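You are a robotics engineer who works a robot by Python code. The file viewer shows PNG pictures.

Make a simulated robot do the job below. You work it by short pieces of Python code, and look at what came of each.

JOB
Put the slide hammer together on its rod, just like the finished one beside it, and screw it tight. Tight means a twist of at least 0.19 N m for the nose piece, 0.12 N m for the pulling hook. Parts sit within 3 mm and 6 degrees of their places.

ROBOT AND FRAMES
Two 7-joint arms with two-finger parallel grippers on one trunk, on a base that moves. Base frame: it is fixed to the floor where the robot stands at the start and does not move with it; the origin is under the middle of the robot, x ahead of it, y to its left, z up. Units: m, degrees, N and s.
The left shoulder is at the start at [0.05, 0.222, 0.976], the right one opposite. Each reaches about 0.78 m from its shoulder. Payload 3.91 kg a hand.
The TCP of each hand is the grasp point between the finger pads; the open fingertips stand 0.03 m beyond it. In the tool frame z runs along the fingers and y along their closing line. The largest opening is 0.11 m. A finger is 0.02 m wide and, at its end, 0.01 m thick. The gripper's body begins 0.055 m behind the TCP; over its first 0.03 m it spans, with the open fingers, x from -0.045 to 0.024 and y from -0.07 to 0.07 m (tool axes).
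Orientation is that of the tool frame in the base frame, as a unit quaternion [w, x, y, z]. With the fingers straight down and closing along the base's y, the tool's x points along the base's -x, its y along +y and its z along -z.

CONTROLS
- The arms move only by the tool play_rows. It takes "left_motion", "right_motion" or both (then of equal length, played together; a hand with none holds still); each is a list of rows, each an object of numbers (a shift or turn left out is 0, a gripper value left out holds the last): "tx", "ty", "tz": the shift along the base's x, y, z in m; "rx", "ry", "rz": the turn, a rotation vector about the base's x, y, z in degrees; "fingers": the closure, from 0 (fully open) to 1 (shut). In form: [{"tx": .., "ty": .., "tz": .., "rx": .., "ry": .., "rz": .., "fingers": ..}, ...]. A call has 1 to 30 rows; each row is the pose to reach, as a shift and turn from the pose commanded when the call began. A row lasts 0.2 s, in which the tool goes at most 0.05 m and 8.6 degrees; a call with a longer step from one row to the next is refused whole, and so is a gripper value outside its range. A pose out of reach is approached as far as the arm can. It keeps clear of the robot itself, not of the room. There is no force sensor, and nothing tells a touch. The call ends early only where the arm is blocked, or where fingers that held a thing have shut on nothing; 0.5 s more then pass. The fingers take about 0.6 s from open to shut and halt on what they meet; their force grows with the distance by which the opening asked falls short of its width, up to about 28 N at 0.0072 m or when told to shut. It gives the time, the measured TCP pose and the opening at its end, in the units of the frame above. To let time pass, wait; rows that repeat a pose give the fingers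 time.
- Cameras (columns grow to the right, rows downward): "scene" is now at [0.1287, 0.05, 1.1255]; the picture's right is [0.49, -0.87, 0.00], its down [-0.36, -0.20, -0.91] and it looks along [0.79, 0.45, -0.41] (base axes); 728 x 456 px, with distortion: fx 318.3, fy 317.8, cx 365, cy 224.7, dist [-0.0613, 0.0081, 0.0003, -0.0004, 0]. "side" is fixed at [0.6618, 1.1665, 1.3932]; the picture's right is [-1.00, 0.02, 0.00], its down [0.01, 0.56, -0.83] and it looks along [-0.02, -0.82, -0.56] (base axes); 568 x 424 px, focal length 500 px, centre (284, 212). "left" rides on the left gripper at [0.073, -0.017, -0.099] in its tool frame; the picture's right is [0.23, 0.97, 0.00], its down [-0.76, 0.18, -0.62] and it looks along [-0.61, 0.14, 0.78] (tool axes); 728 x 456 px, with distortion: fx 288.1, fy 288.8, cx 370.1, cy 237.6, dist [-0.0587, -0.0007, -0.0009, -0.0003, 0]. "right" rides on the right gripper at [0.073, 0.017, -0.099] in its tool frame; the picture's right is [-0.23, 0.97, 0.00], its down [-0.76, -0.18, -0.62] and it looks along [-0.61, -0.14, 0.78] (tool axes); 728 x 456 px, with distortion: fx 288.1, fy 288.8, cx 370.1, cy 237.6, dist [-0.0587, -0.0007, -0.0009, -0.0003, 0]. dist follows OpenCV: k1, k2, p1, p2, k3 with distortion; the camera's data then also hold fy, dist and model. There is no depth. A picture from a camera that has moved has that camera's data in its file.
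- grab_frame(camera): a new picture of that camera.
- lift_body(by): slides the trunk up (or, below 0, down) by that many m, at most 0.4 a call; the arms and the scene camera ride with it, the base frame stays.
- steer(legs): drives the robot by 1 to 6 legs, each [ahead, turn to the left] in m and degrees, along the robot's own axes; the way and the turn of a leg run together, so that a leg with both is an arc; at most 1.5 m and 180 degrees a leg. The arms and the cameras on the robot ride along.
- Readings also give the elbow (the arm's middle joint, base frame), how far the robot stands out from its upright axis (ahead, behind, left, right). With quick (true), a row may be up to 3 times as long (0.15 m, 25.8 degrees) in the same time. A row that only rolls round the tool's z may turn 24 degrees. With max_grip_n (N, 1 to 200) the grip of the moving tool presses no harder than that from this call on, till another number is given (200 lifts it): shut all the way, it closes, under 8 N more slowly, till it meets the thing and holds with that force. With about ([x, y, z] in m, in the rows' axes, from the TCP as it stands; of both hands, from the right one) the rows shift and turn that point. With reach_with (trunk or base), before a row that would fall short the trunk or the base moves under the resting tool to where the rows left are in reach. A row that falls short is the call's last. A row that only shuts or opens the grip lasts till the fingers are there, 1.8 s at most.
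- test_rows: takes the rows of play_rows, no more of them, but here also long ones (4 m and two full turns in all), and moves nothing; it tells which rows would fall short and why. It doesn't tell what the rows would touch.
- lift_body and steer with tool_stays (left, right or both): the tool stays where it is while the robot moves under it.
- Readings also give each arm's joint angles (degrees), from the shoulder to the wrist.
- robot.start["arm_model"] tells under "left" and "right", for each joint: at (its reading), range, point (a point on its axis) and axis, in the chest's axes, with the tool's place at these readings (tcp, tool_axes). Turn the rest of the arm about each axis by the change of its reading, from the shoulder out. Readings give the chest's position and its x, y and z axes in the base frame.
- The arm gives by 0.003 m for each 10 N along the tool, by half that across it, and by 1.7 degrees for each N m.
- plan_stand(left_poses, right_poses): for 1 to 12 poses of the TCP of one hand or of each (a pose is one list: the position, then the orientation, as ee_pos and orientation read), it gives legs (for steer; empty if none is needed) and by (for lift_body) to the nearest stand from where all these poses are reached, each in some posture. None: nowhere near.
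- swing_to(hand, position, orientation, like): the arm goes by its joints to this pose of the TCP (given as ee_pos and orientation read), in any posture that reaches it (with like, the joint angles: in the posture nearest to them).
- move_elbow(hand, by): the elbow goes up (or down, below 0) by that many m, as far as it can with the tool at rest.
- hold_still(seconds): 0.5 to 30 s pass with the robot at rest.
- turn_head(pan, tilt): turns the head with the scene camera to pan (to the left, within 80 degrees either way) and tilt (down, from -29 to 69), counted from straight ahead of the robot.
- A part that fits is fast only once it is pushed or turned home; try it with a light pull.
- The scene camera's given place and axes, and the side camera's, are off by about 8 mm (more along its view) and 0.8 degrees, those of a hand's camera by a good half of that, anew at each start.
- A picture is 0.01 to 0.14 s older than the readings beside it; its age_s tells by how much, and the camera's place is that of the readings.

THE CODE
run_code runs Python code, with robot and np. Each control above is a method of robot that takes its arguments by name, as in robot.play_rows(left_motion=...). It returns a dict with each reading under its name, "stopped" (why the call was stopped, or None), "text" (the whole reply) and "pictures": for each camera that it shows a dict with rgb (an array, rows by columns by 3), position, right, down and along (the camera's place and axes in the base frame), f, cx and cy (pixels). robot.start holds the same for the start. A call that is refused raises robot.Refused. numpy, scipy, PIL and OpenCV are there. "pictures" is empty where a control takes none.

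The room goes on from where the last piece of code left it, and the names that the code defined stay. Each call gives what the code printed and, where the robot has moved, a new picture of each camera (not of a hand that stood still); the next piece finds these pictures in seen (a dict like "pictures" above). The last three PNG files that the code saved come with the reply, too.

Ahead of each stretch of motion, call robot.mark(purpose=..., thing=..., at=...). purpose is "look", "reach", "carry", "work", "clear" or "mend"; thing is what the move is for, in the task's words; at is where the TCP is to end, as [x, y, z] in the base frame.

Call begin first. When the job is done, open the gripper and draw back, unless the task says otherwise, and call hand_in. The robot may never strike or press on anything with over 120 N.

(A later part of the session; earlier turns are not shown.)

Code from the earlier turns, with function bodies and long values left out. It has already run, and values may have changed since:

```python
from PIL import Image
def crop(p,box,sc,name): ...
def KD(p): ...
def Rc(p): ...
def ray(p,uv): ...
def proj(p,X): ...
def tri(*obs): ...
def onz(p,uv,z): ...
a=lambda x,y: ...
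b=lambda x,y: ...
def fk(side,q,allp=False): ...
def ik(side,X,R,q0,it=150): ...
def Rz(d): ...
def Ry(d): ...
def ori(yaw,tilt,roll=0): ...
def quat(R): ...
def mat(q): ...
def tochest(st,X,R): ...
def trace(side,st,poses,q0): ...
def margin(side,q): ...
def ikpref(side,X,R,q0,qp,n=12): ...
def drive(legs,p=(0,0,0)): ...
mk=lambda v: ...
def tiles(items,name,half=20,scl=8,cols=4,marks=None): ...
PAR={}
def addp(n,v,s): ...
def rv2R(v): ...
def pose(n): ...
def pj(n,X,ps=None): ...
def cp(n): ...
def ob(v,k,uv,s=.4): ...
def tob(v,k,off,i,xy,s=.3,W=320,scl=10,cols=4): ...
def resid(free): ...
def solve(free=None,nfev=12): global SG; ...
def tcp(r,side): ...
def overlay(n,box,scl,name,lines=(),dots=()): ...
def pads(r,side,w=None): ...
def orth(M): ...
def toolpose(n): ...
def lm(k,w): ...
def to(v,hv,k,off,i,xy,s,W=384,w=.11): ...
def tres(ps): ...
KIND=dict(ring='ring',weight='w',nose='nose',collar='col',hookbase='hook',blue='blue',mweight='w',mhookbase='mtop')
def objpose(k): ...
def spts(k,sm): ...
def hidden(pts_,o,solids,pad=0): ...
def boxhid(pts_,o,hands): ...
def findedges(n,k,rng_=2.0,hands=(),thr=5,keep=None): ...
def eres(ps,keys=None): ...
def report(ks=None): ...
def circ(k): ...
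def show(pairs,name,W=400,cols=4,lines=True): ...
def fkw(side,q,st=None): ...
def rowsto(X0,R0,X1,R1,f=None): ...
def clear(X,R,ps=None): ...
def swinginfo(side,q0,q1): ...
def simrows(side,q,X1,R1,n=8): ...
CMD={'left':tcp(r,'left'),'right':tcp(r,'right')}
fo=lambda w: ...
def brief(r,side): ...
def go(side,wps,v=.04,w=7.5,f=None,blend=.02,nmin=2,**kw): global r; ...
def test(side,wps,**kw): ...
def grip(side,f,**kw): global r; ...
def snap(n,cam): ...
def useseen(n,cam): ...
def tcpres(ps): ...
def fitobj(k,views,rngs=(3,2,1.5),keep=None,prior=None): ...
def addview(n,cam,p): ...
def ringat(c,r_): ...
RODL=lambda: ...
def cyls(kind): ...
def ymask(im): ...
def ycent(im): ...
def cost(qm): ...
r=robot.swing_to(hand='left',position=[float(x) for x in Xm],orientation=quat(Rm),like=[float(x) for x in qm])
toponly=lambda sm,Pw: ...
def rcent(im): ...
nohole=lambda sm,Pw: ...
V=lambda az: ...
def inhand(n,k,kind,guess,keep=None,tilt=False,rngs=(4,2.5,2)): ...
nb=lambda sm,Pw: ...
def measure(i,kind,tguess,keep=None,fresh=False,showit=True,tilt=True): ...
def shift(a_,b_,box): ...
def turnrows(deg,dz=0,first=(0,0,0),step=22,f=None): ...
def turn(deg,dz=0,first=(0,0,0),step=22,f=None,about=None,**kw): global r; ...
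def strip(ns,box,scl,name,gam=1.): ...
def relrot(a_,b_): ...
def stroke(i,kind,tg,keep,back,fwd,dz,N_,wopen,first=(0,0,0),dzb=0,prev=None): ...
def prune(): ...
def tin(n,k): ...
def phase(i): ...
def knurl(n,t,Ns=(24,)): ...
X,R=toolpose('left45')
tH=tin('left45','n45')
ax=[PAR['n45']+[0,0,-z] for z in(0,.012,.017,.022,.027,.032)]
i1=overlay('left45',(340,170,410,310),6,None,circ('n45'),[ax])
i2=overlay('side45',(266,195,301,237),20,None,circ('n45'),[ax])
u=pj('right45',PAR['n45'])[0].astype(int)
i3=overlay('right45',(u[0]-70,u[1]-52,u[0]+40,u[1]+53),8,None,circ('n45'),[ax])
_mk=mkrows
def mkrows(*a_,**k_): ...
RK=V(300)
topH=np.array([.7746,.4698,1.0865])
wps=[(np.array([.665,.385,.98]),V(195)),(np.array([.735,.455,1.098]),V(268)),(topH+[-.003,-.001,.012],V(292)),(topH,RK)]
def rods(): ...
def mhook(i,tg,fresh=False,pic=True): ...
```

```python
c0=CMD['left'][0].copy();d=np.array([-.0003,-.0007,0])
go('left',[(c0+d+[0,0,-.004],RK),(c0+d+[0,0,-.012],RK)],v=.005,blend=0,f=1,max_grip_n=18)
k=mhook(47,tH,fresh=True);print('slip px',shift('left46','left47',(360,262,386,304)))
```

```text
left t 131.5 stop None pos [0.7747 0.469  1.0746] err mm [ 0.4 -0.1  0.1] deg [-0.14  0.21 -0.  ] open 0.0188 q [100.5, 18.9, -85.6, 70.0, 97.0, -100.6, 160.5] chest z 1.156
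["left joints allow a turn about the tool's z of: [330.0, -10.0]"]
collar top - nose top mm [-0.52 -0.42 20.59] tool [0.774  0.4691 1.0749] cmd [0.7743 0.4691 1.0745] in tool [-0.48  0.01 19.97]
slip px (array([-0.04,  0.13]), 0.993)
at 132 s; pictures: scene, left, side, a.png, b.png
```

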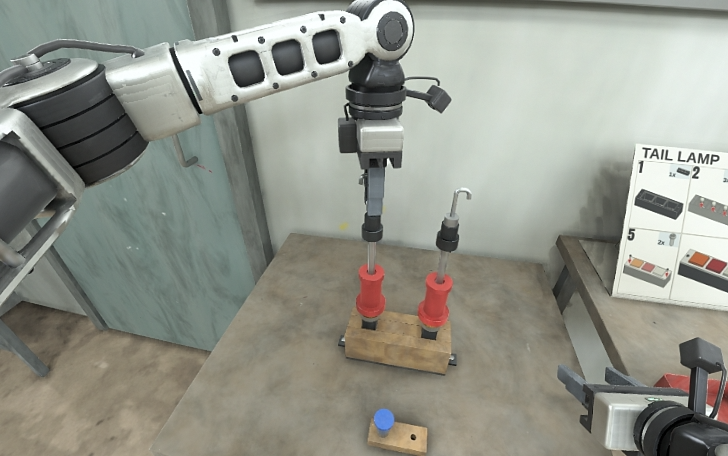

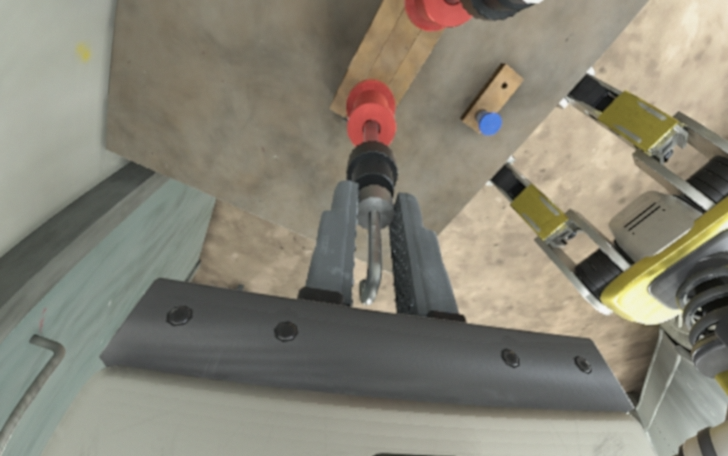

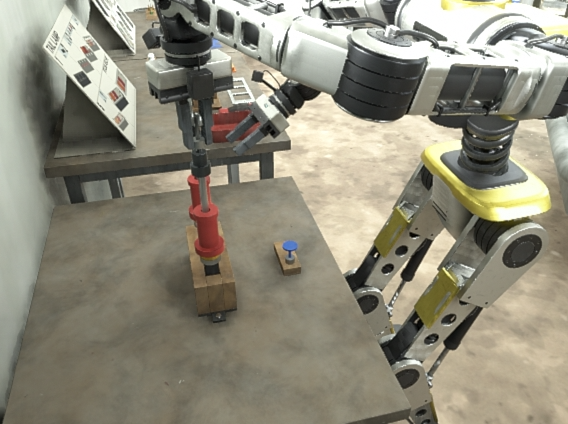

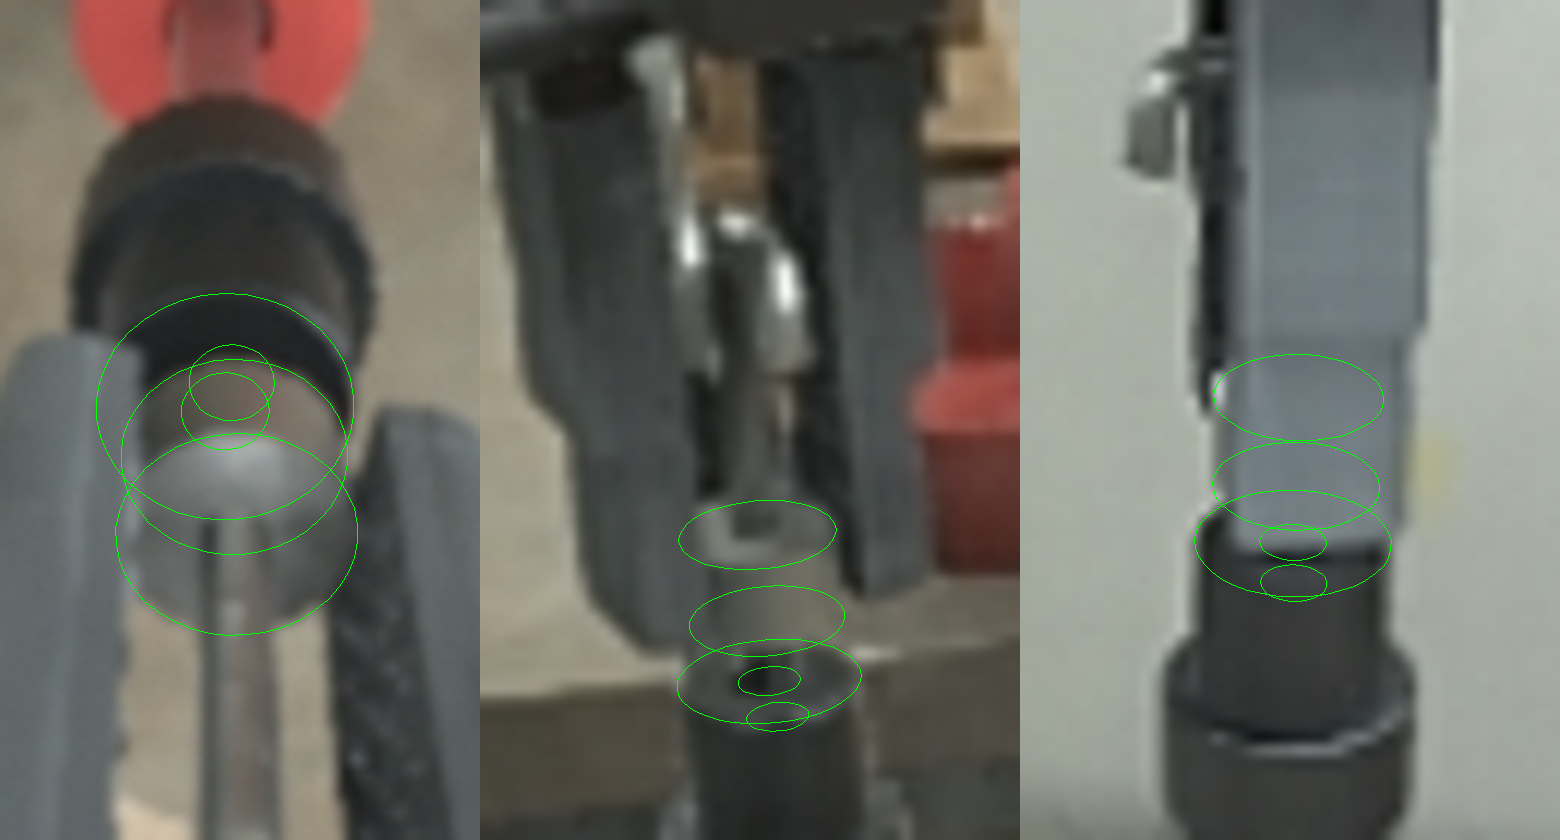

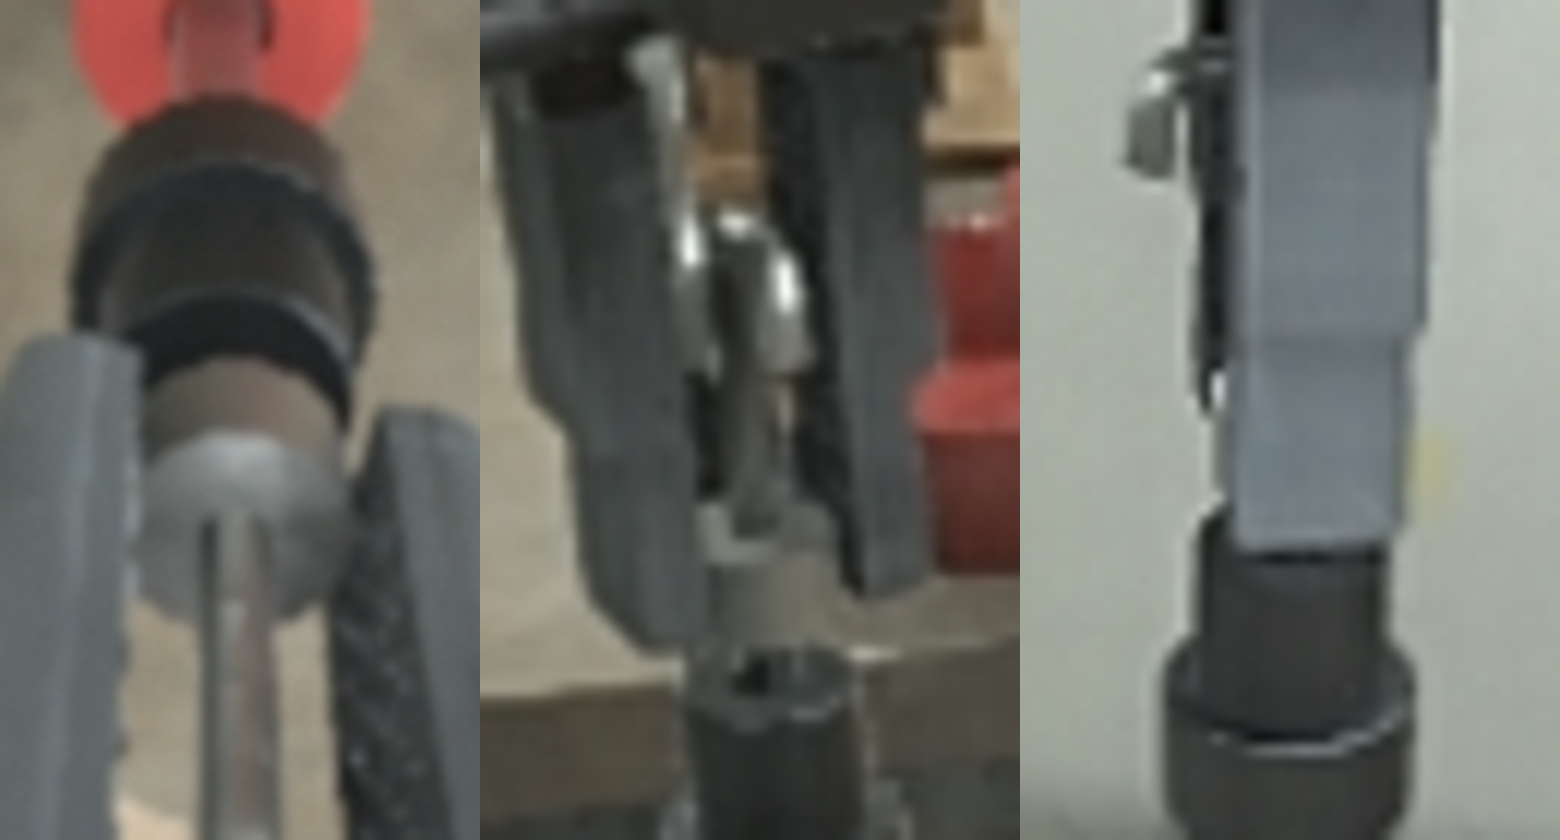

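```python
prune();h0=(PAR[k]-PAR['noseF'])[2]
for j in range(2):
    go('left',[(CMD['left'][0]+([.0003,.0003,-.004] if j==0 else [0,0,-.0025]),RK)],v=.004)
    k=mhook(48+j,tH,fresh=True,pic=False);h1=(PAR[k]-PAR['noseF'])[2];print('slip px',shift('left46','left%d'%(48+j),(360,262,386,304)),'hand px',shift('side47','side%d'%(48+j),(160,45,210,90)))
    if h0-h1<.003:break
```

```text
left t 132.2 stop None pos [0.7753 0.4703 1.072 ] err mm [0.7 0.9 1.5] deg [-0.1   0.06 -0.  ] open 0.0188 q [100.2, 19.1, -85.7, 70.4, 96.7, -100.2, 160.6] chest z 1.156
["left joints allow a turn about the tool's z of: [330.0, -10.0]"]
collar top - nose top mm [-0.34 -0.39 18.04] tool [0.7738 0.4693 1.0718] cmd [0.7746 0.4694 1.0705] in tool [-0.17 -0.17 19.42]
slip px (array([-0.05,  0.18]), 0.992) hand px (array([0.29, 2.03]), 0.967)
at 132 s; pictures: scene, side
```

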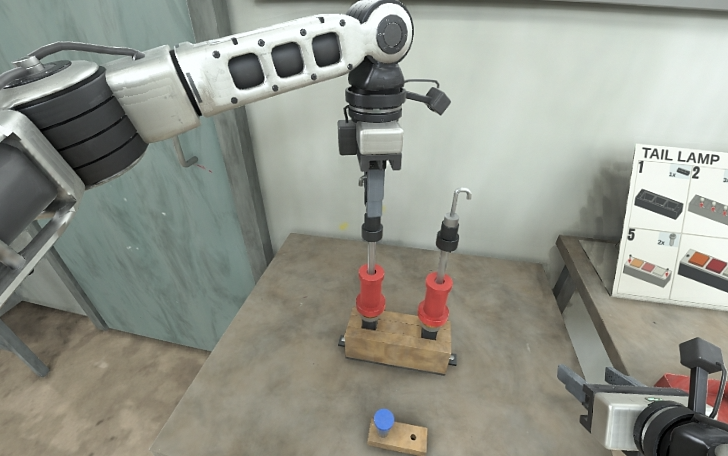

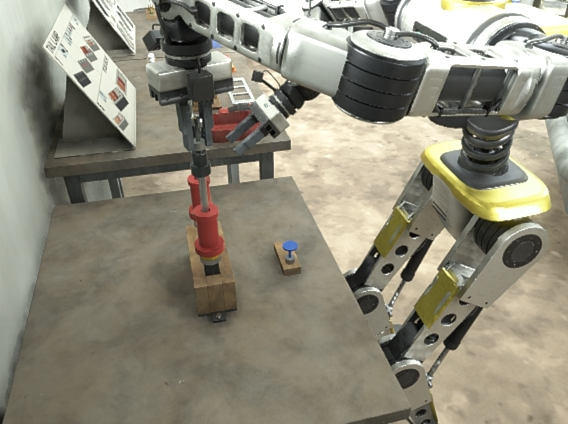

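```python
prune();robot.mark(purpose="work",thing="pulling hook",at=[.7746,.4697,1.065])
turn(-323,-.002,(0,.0003,-.001))
k=mhook(50,tH,fresh=True)
```

```text
left t 136.0 stop None pos [0.7746 0.47   1.0693] err mm [0.  0.3 1.8] deg [-0.16 -0.2   0.04] open 0.0188 q [96.5, 18.7, -79.6, 70.4, 91.8, -103.6, -162.3] chest z 1.1542
["left joints allow a turn about the tool's z of: [10.0, -330.0]"]
collar top - nose top mm [ 0.4  -0.19 15.86] tool [0.7743 0.4695 1.0692] cmd [0.7746 0.4697 1.0675] in tool [ 0.12 -0.32 18.98]
at 136 s; pictures: scene, left, side, a.png, b.png
```

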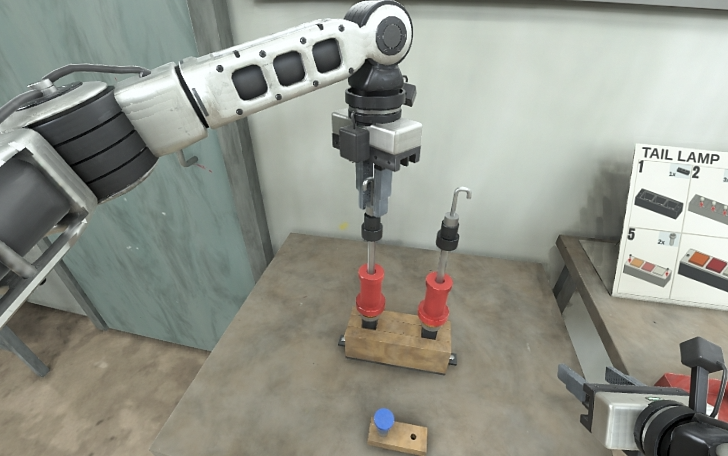

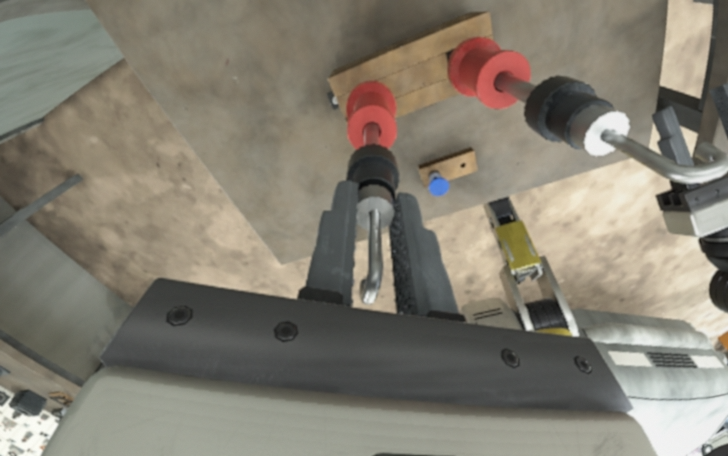

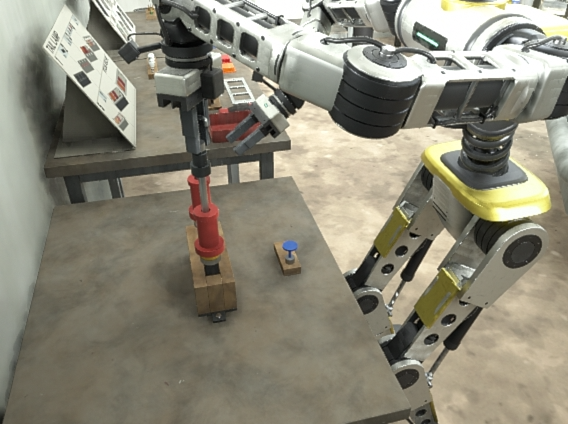

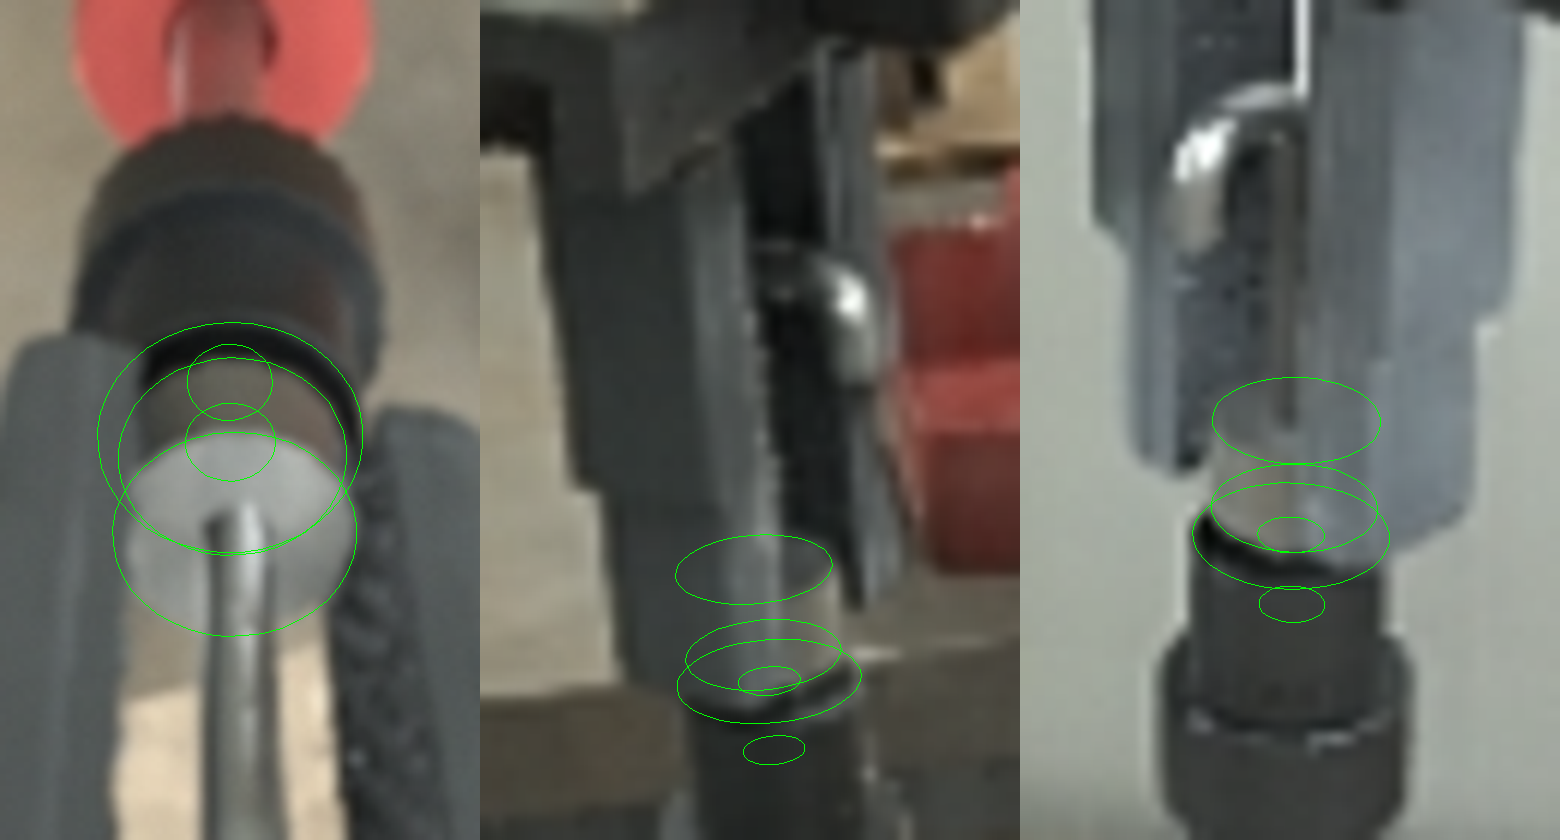

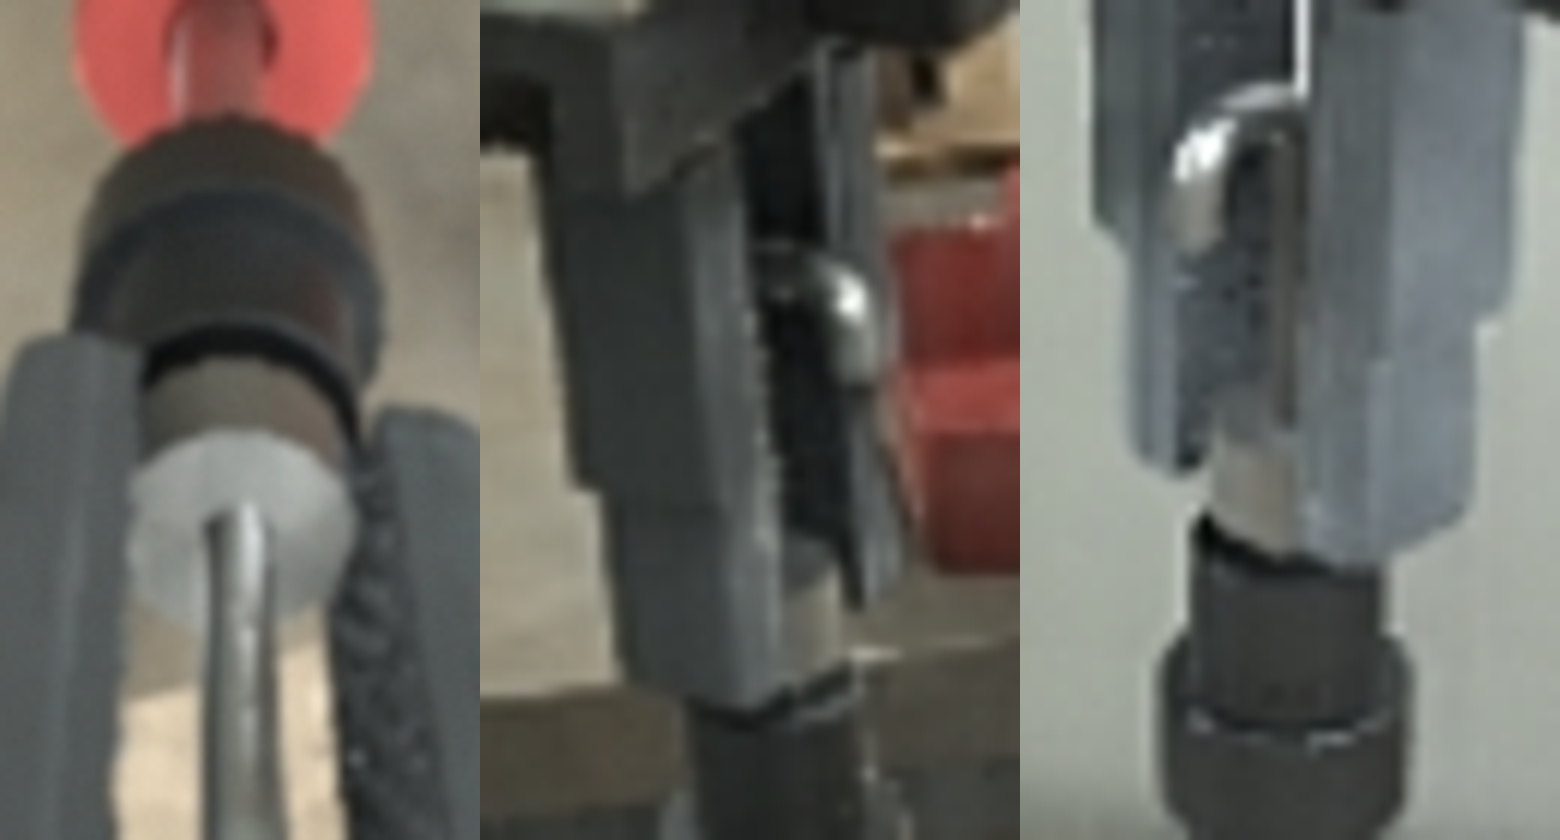

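```python
def hookline(c,az,h=.0315,rb=.009,tip=.007):
    t=np.linspace(0,np.pi,12);e=np.array([np.cos(np.radians(az)),np.sin(np.radians(az)),0]);z=np.array([0,0,1.])
    return np.array([c]+[c+e*rb*(1-np.cos(x))+z*(h+rb*np.sin(x)) for x in t]+[c+2*rb*e+z*(h-tip)])
def handaz():R=CMD['left'][1];return np.degrees(np.arctan2(R[1,0],R[0,0]))
def hookpic(i,k,az,name):
    ls=[hookline(PAR[k][:3],az)];L,Sd,Sc=[c+str(i) for c in('left','side','scene')]
    Image.fromarray(np.hstack([np.array(x) for x in(overlay(L,(330,170,420,310),6,None,ls),overlay(Sd,(175,95,220,165),12,None,ls),overlay(Sc,(350,165,395,235),12,None,ls))])).save(name)
print(handaz());hookpic(50,k,handaz()+180,'a.png')
overlay('right7',(540,40,700,170),6,'b.png',[hookline(PAR['mhookbase'],-77.4)])
```

```text
-22.999999999999986
at 136 s; pictures: a.png, b.png
```

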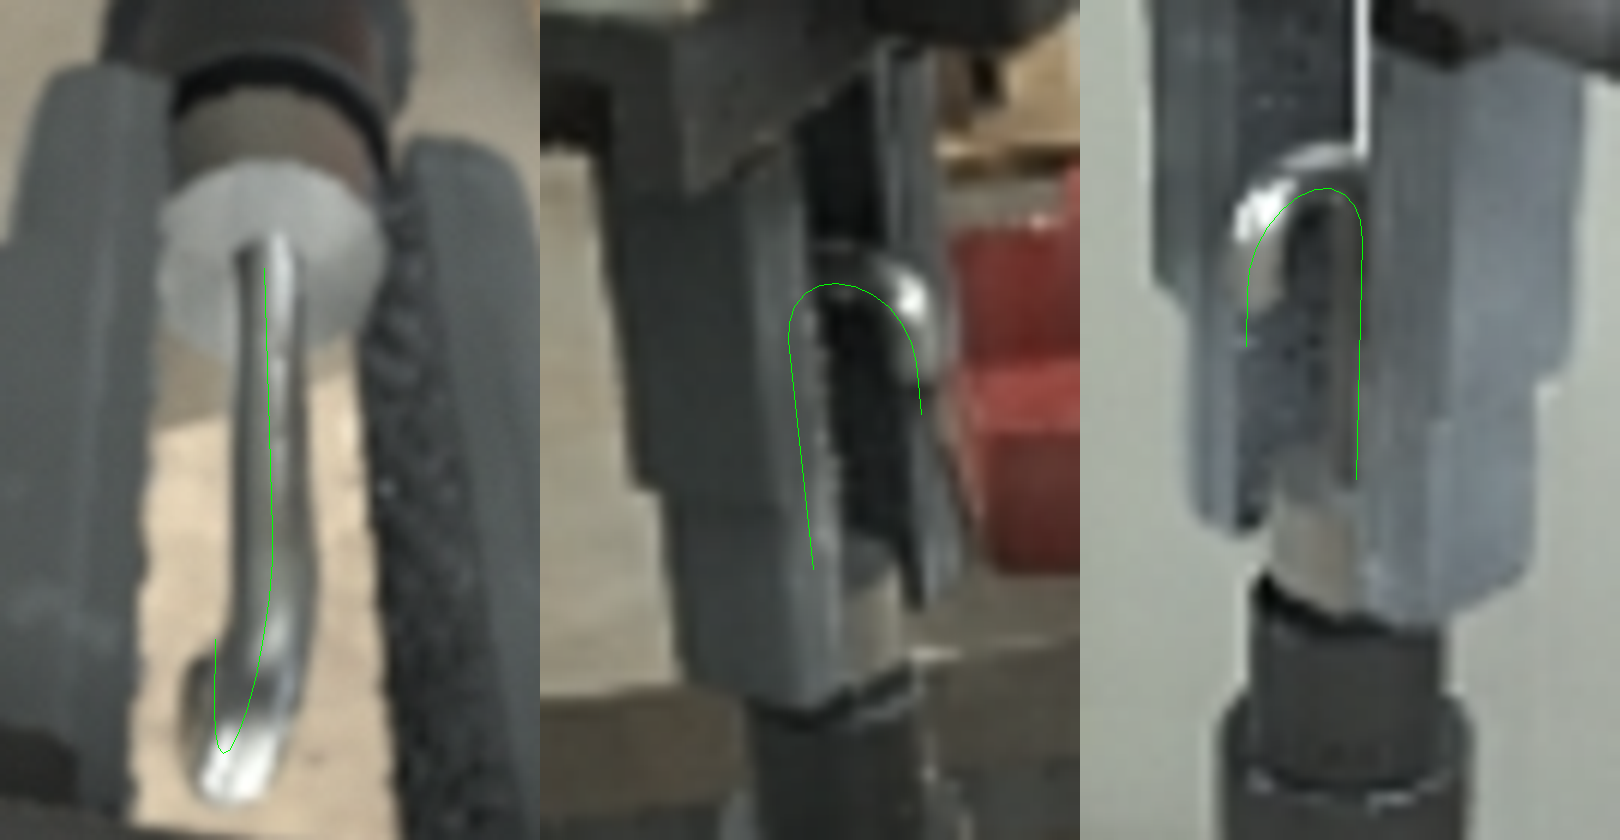

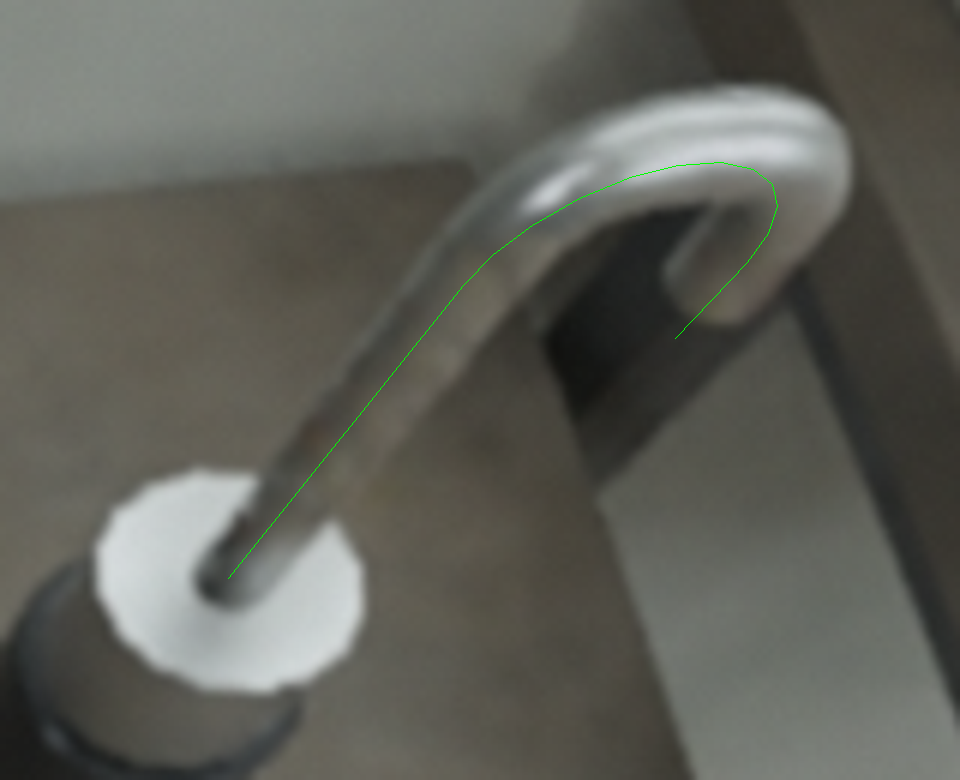

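```python
hookline.__defaults__=(.034,.009,.004);prune();HAZ=157.
grip('left',fo(.058));turn(198,.0005);grip('left',1,max_grip_n=18);k=mhook('51a',np.array([0,0,.0185]),fresh=True,pic=False);hookpic('51a',k,HAZ,'a.png')
if r['left_opening']<.021:
    turn(-198,-.0011);HAZ-=198;k=mhook('51b',np.array([0,0,.0185]),fresh=True,pic=False);hookpic('51b',k,HAZ,'b.png')
```

```text
left t 136.6 stop None pos [0.7749 0.4691 1.0666] err mm [ 0.3 -0.6 -0.9] deg [-0.16 -0.2  -0.07] open 0.058 q [96.3, 18.8, -79.7, 70.8, 91.7, -103.3, -162.2] chest z 1.1542
["left joints allow a turn about the tool's z of: [10.0, -330.0]"]
left t 139.3 stop None pos [0.7738 0.4705 1.0678] err mm [-0.8  0.8 -0.2] deg [ 0.12  0.11 -0.04] open 0.058 q [97.7, 18.9, -81.8, 70.6, 93.4, -102.5, 36.0] chest z 1.1542
["left joints allow a turn about the tool's z of: [200.0, -130.0]"]
left t 141.1 stop None pos [0.7737 0.4704 1.0681] err mm [-0.9  0.7  0.1] deg [ 0.12  0.11 -0.04] open 0.0186 q [97.7, 18.8, -81.8, 70.6, 93.4, -102.6, 36.0] chest z 1.1542
["left joints allow a turn about the tool's z of: [200.0, -130.0]"]
collar top - nose top mm [-0.71 -0.05 16.29] tool [0.7735 0.4702 1.0675] cmd [0.7746 0.4697 1.068 ] in tool [-0.   -0.38 16.92]
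left t 143.7 stop None pos [0.7741 0.47   1.0678] err mm [-0.5  0.3  0.9] deg [-0.16 -0.2  -0.07] open 0.0186 q [96.5, 18.9, -80.0, 70.8, 91.9, -103.2, -162.1] chest z 1.1547
["left joints allow a turn about the tool's z of: [10.0, -330.0]"]
collar top - nose top mm [ 0.32 -0.2  15.34] tool [0.7749 0.4694 1.0675] cmd [0.7746 0.4697 1.0669] in tool [-0.53 -0.14 17.82]
at 144 s; pictures: scene, side, a.png, b.png
```

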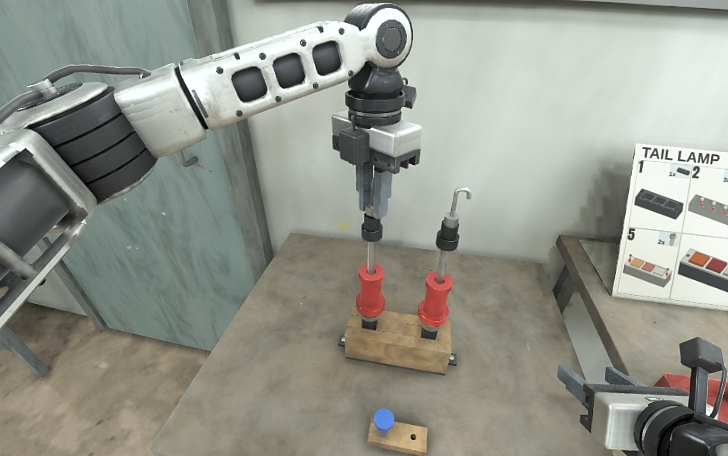

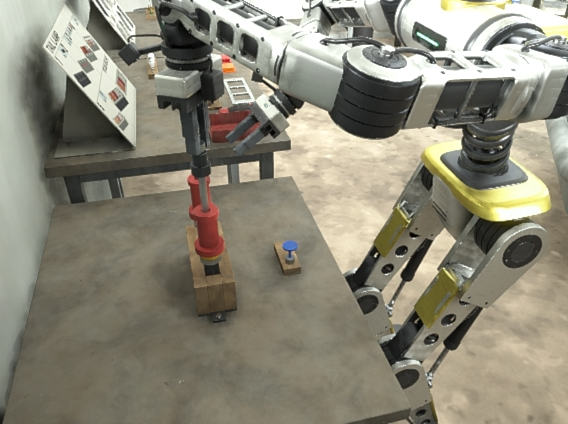

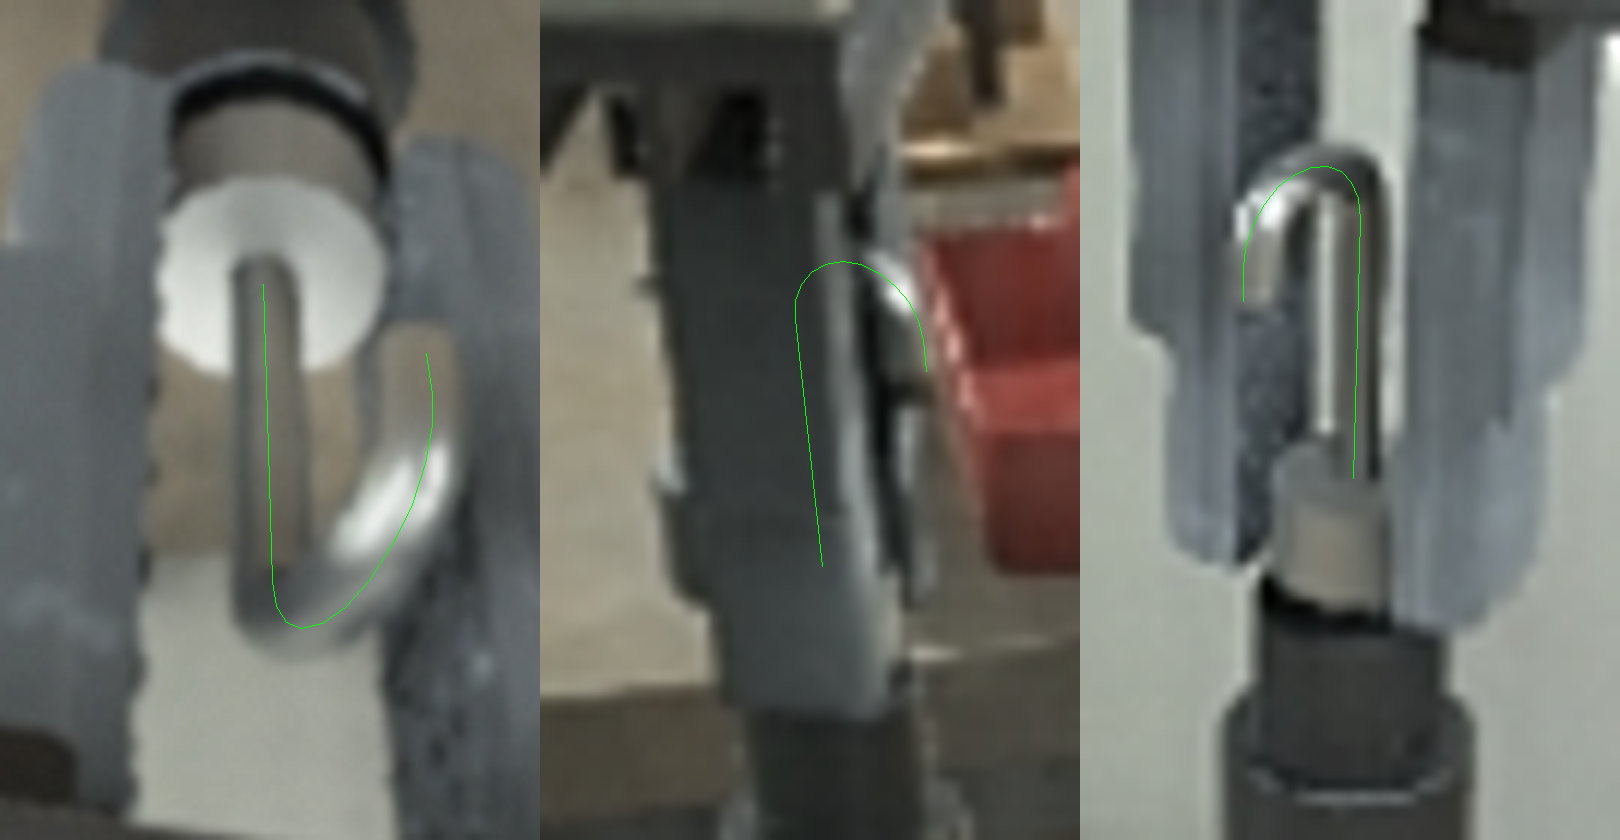

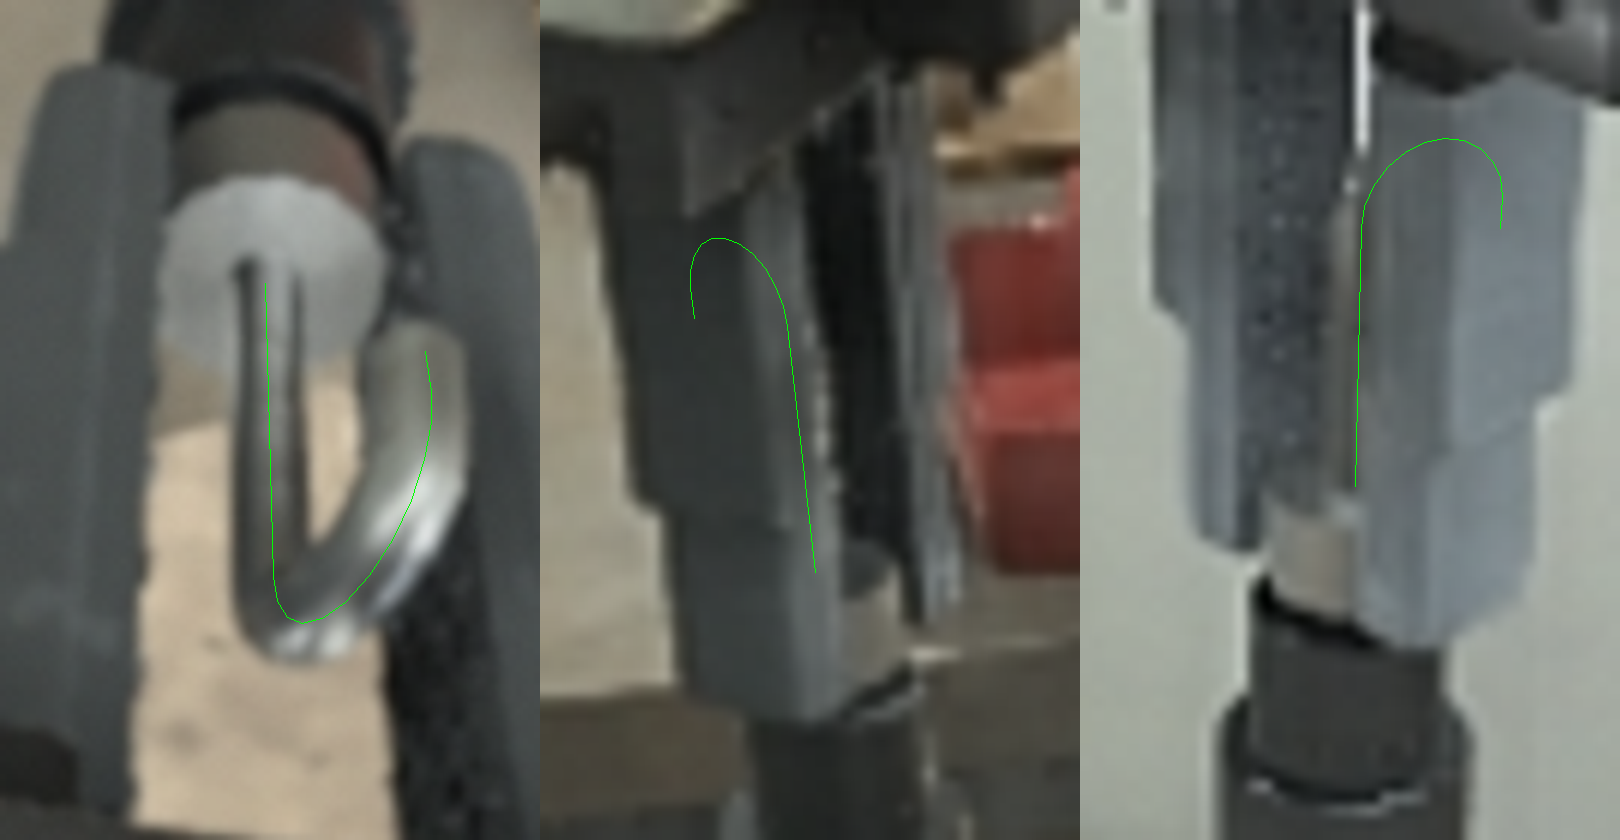

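```python
prune()
grip('left',fo(.058));turn(324,.0012);grip('left',1,max_grip_n=18);k=mhook('52a',np.array([0,0,.0185]),fresh=True,pic=False);hookpic('52a',k,HAZ,'a.png')
if r['left_opening']<.021:
    turn(-324,-.0018);HAZ-=324;k=mhook('52b',np.array([0,0,.0185]),fresh=True,pic=False);hookpic('52b',k,HAZ,'b.png')
```

```text
left t 144.2 stop None pos [0.774  0.4703 1.0676] err mm [-0.6  0.6  0.7] deg [-0.16 -0.2  -0.07] open 0.0579 q [96.4, 18.9, -80.0, 70.8, 91.9, -103.2, -162.1] chest z 1.1556
["left joints allow a turn about the tool's z of: [10.0, -330.0]"]
left t 148.0 stop None pos [0.774  0.47   1.0683] err mm [-0.6  0.3  0.2] deg [ 0.06  0.1  -0.08] open 0.0579 q [99.9, 19.0, -85.8, 70.4, 96.5, -100.2, 161.6] chest z 1.1559
["left joints allow a turn about the tool's z of: [330.0, -10.0]"]
left t 149.9 stop None pos [0.7747 0.4694 1.0682] err mm [ 0.1 -0.3  0.1] deg [ 0.06  0.1  -0.08] open 0.0187 q [99.9, 19.1, -85.7, 70.4, 96.5, -100.2, 161.6] chest z 1.1559
["left joints allow a turn about the tool's z of: [330.0, -10.0]"]
collar top - nose top mm [ 0.28 -0.53 15.19] tool [0.7738 0.4699 1.0672] cmd [0.7746 0.4697 1.0681] in tool [ 0.85 -0.33 17.7 ]
left t 153.7 stop None pos [0.7748 0.4697 1.0674] err mm [ 0.2 -0.   1.1] deg [ 0.    0.   -0.18] open 0.0187 q [96.1, 18.7, -79.7, 70.6, 91.5, -103.5, -162.3] chest z 1.1568
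["left joints allow a turn about the tool's z of: [10.0, -330.0]"]
collar top - nose top mm [ 0.39 -0.22 14.5 ] tool [0.7742 0.4696 1.0674] cmd [0.7746 0.4697 1.0663] in tool [ 0.29 -0.19 18.58]
at 154 s; pictures: scene, side, a.png, b.png
```

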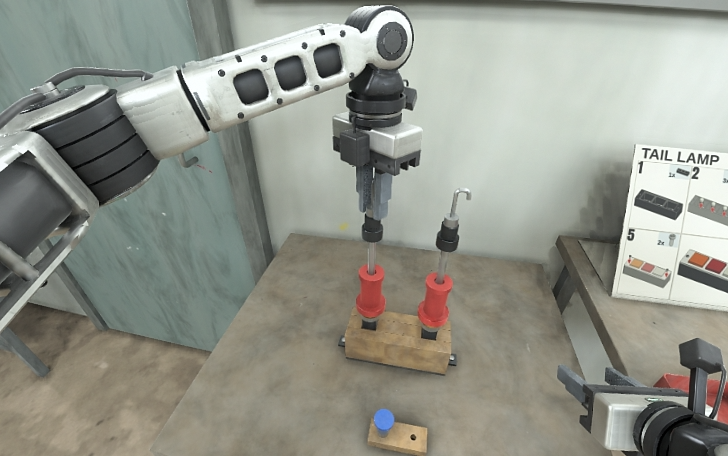

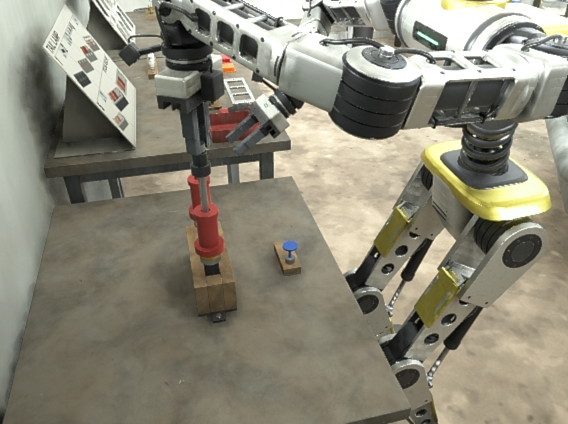

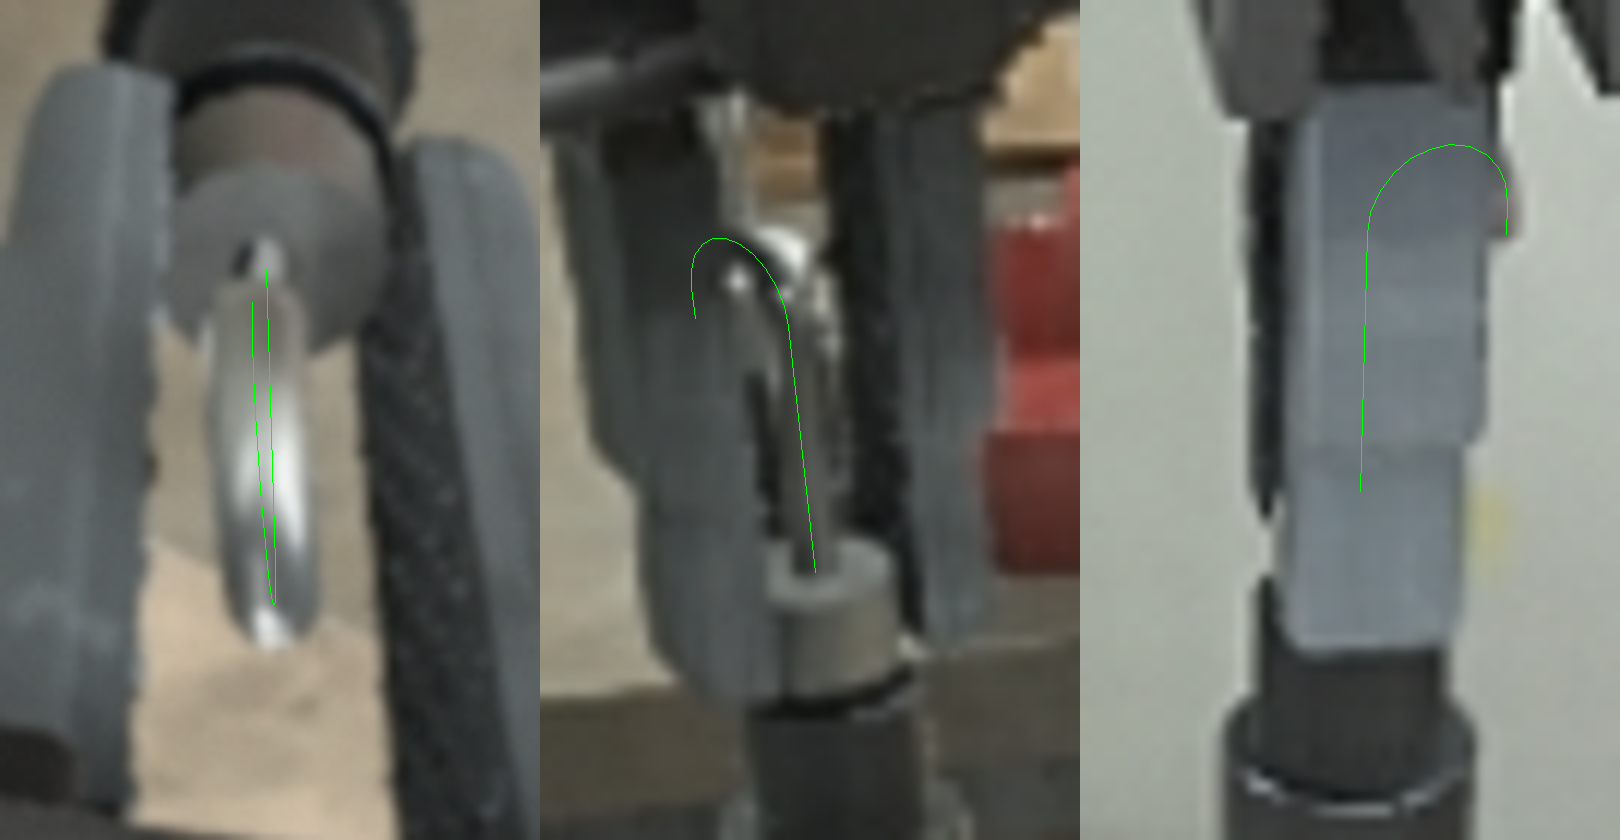

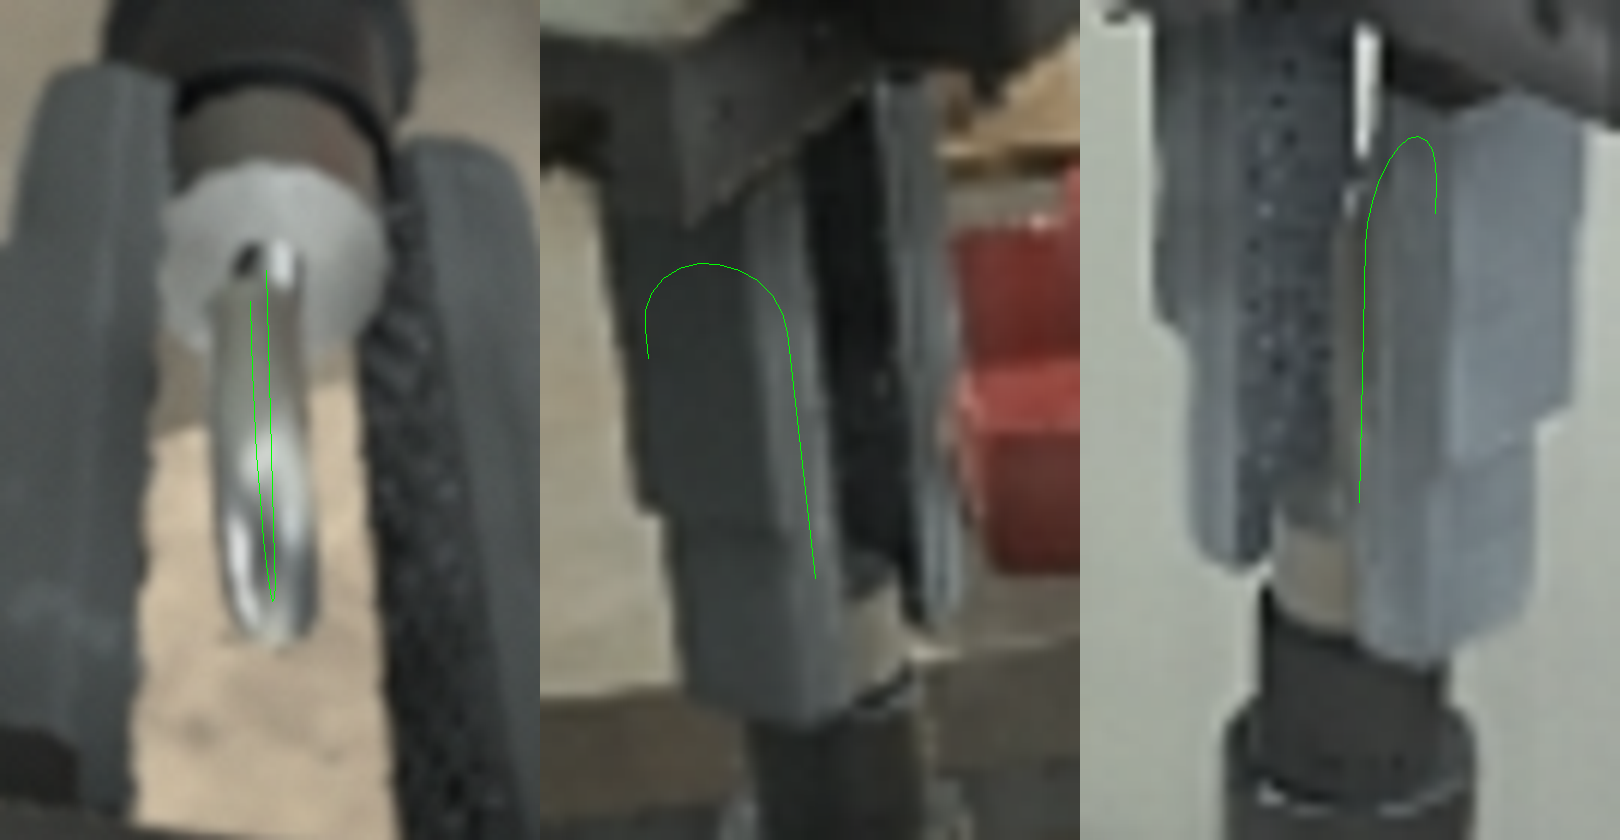

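```python
prune()
grip('left',fo(.058));turn(216,.0004);grip('left',1,max_grip_n=200);k=mhook('53a',np.array([0,0,.0185]),fresh=True,pic=True);hookpic('53a',k,HAZ,'c.png')
```

```text
left t 154.3 stop None pos [0.7735 0.4692 1.0648] err mm [-1.1 -0.5 -1.5] deg [ 0.    0.   -0.07] open 0.0582 q [95.9, 18.8, -79.8, 70.9, 91.4, -103.3, -161.9] chest z 1.1567
["left joints allow a turn about the tool's z of: [10.0, -330.0]"]
left t 157.1 stop None pos [0.7748 0.4706 1.0671] err mm [0.2 0.9 0.4] deg [-0.09 -0.24  0.21] open 0.0582 q [97.9, 19.2, -82.6, 70.8, 93.8, -101.6, 54.1] chest z 1.1544
["left joints allow a turn about the tool's z of: [220.0, -120.0]"]
left t 157.8 stop None pos [0.7749 0.4703 1.0671] err mm [0.3 0.6 0.4] deg [-0.09 -0.24  0.21] open 0.0188 q [97.8, 19.2, -82.5, 70.8, 93.8, -101.6, 53.9] chest z 1.1544
["left joints allow a turn about the tool's z of: [220.0, -120.0]"]
collar top - nose top mm [-1.2  -0.4  15.34] tool [0.7744 0.4705 1.0658] cmd [0.7746 0.4697 1.0667] in tool [ 1.71 -0.6  16.13]
at 158 s; pictures: scene, left, side, a.png, b.png, c.png
```

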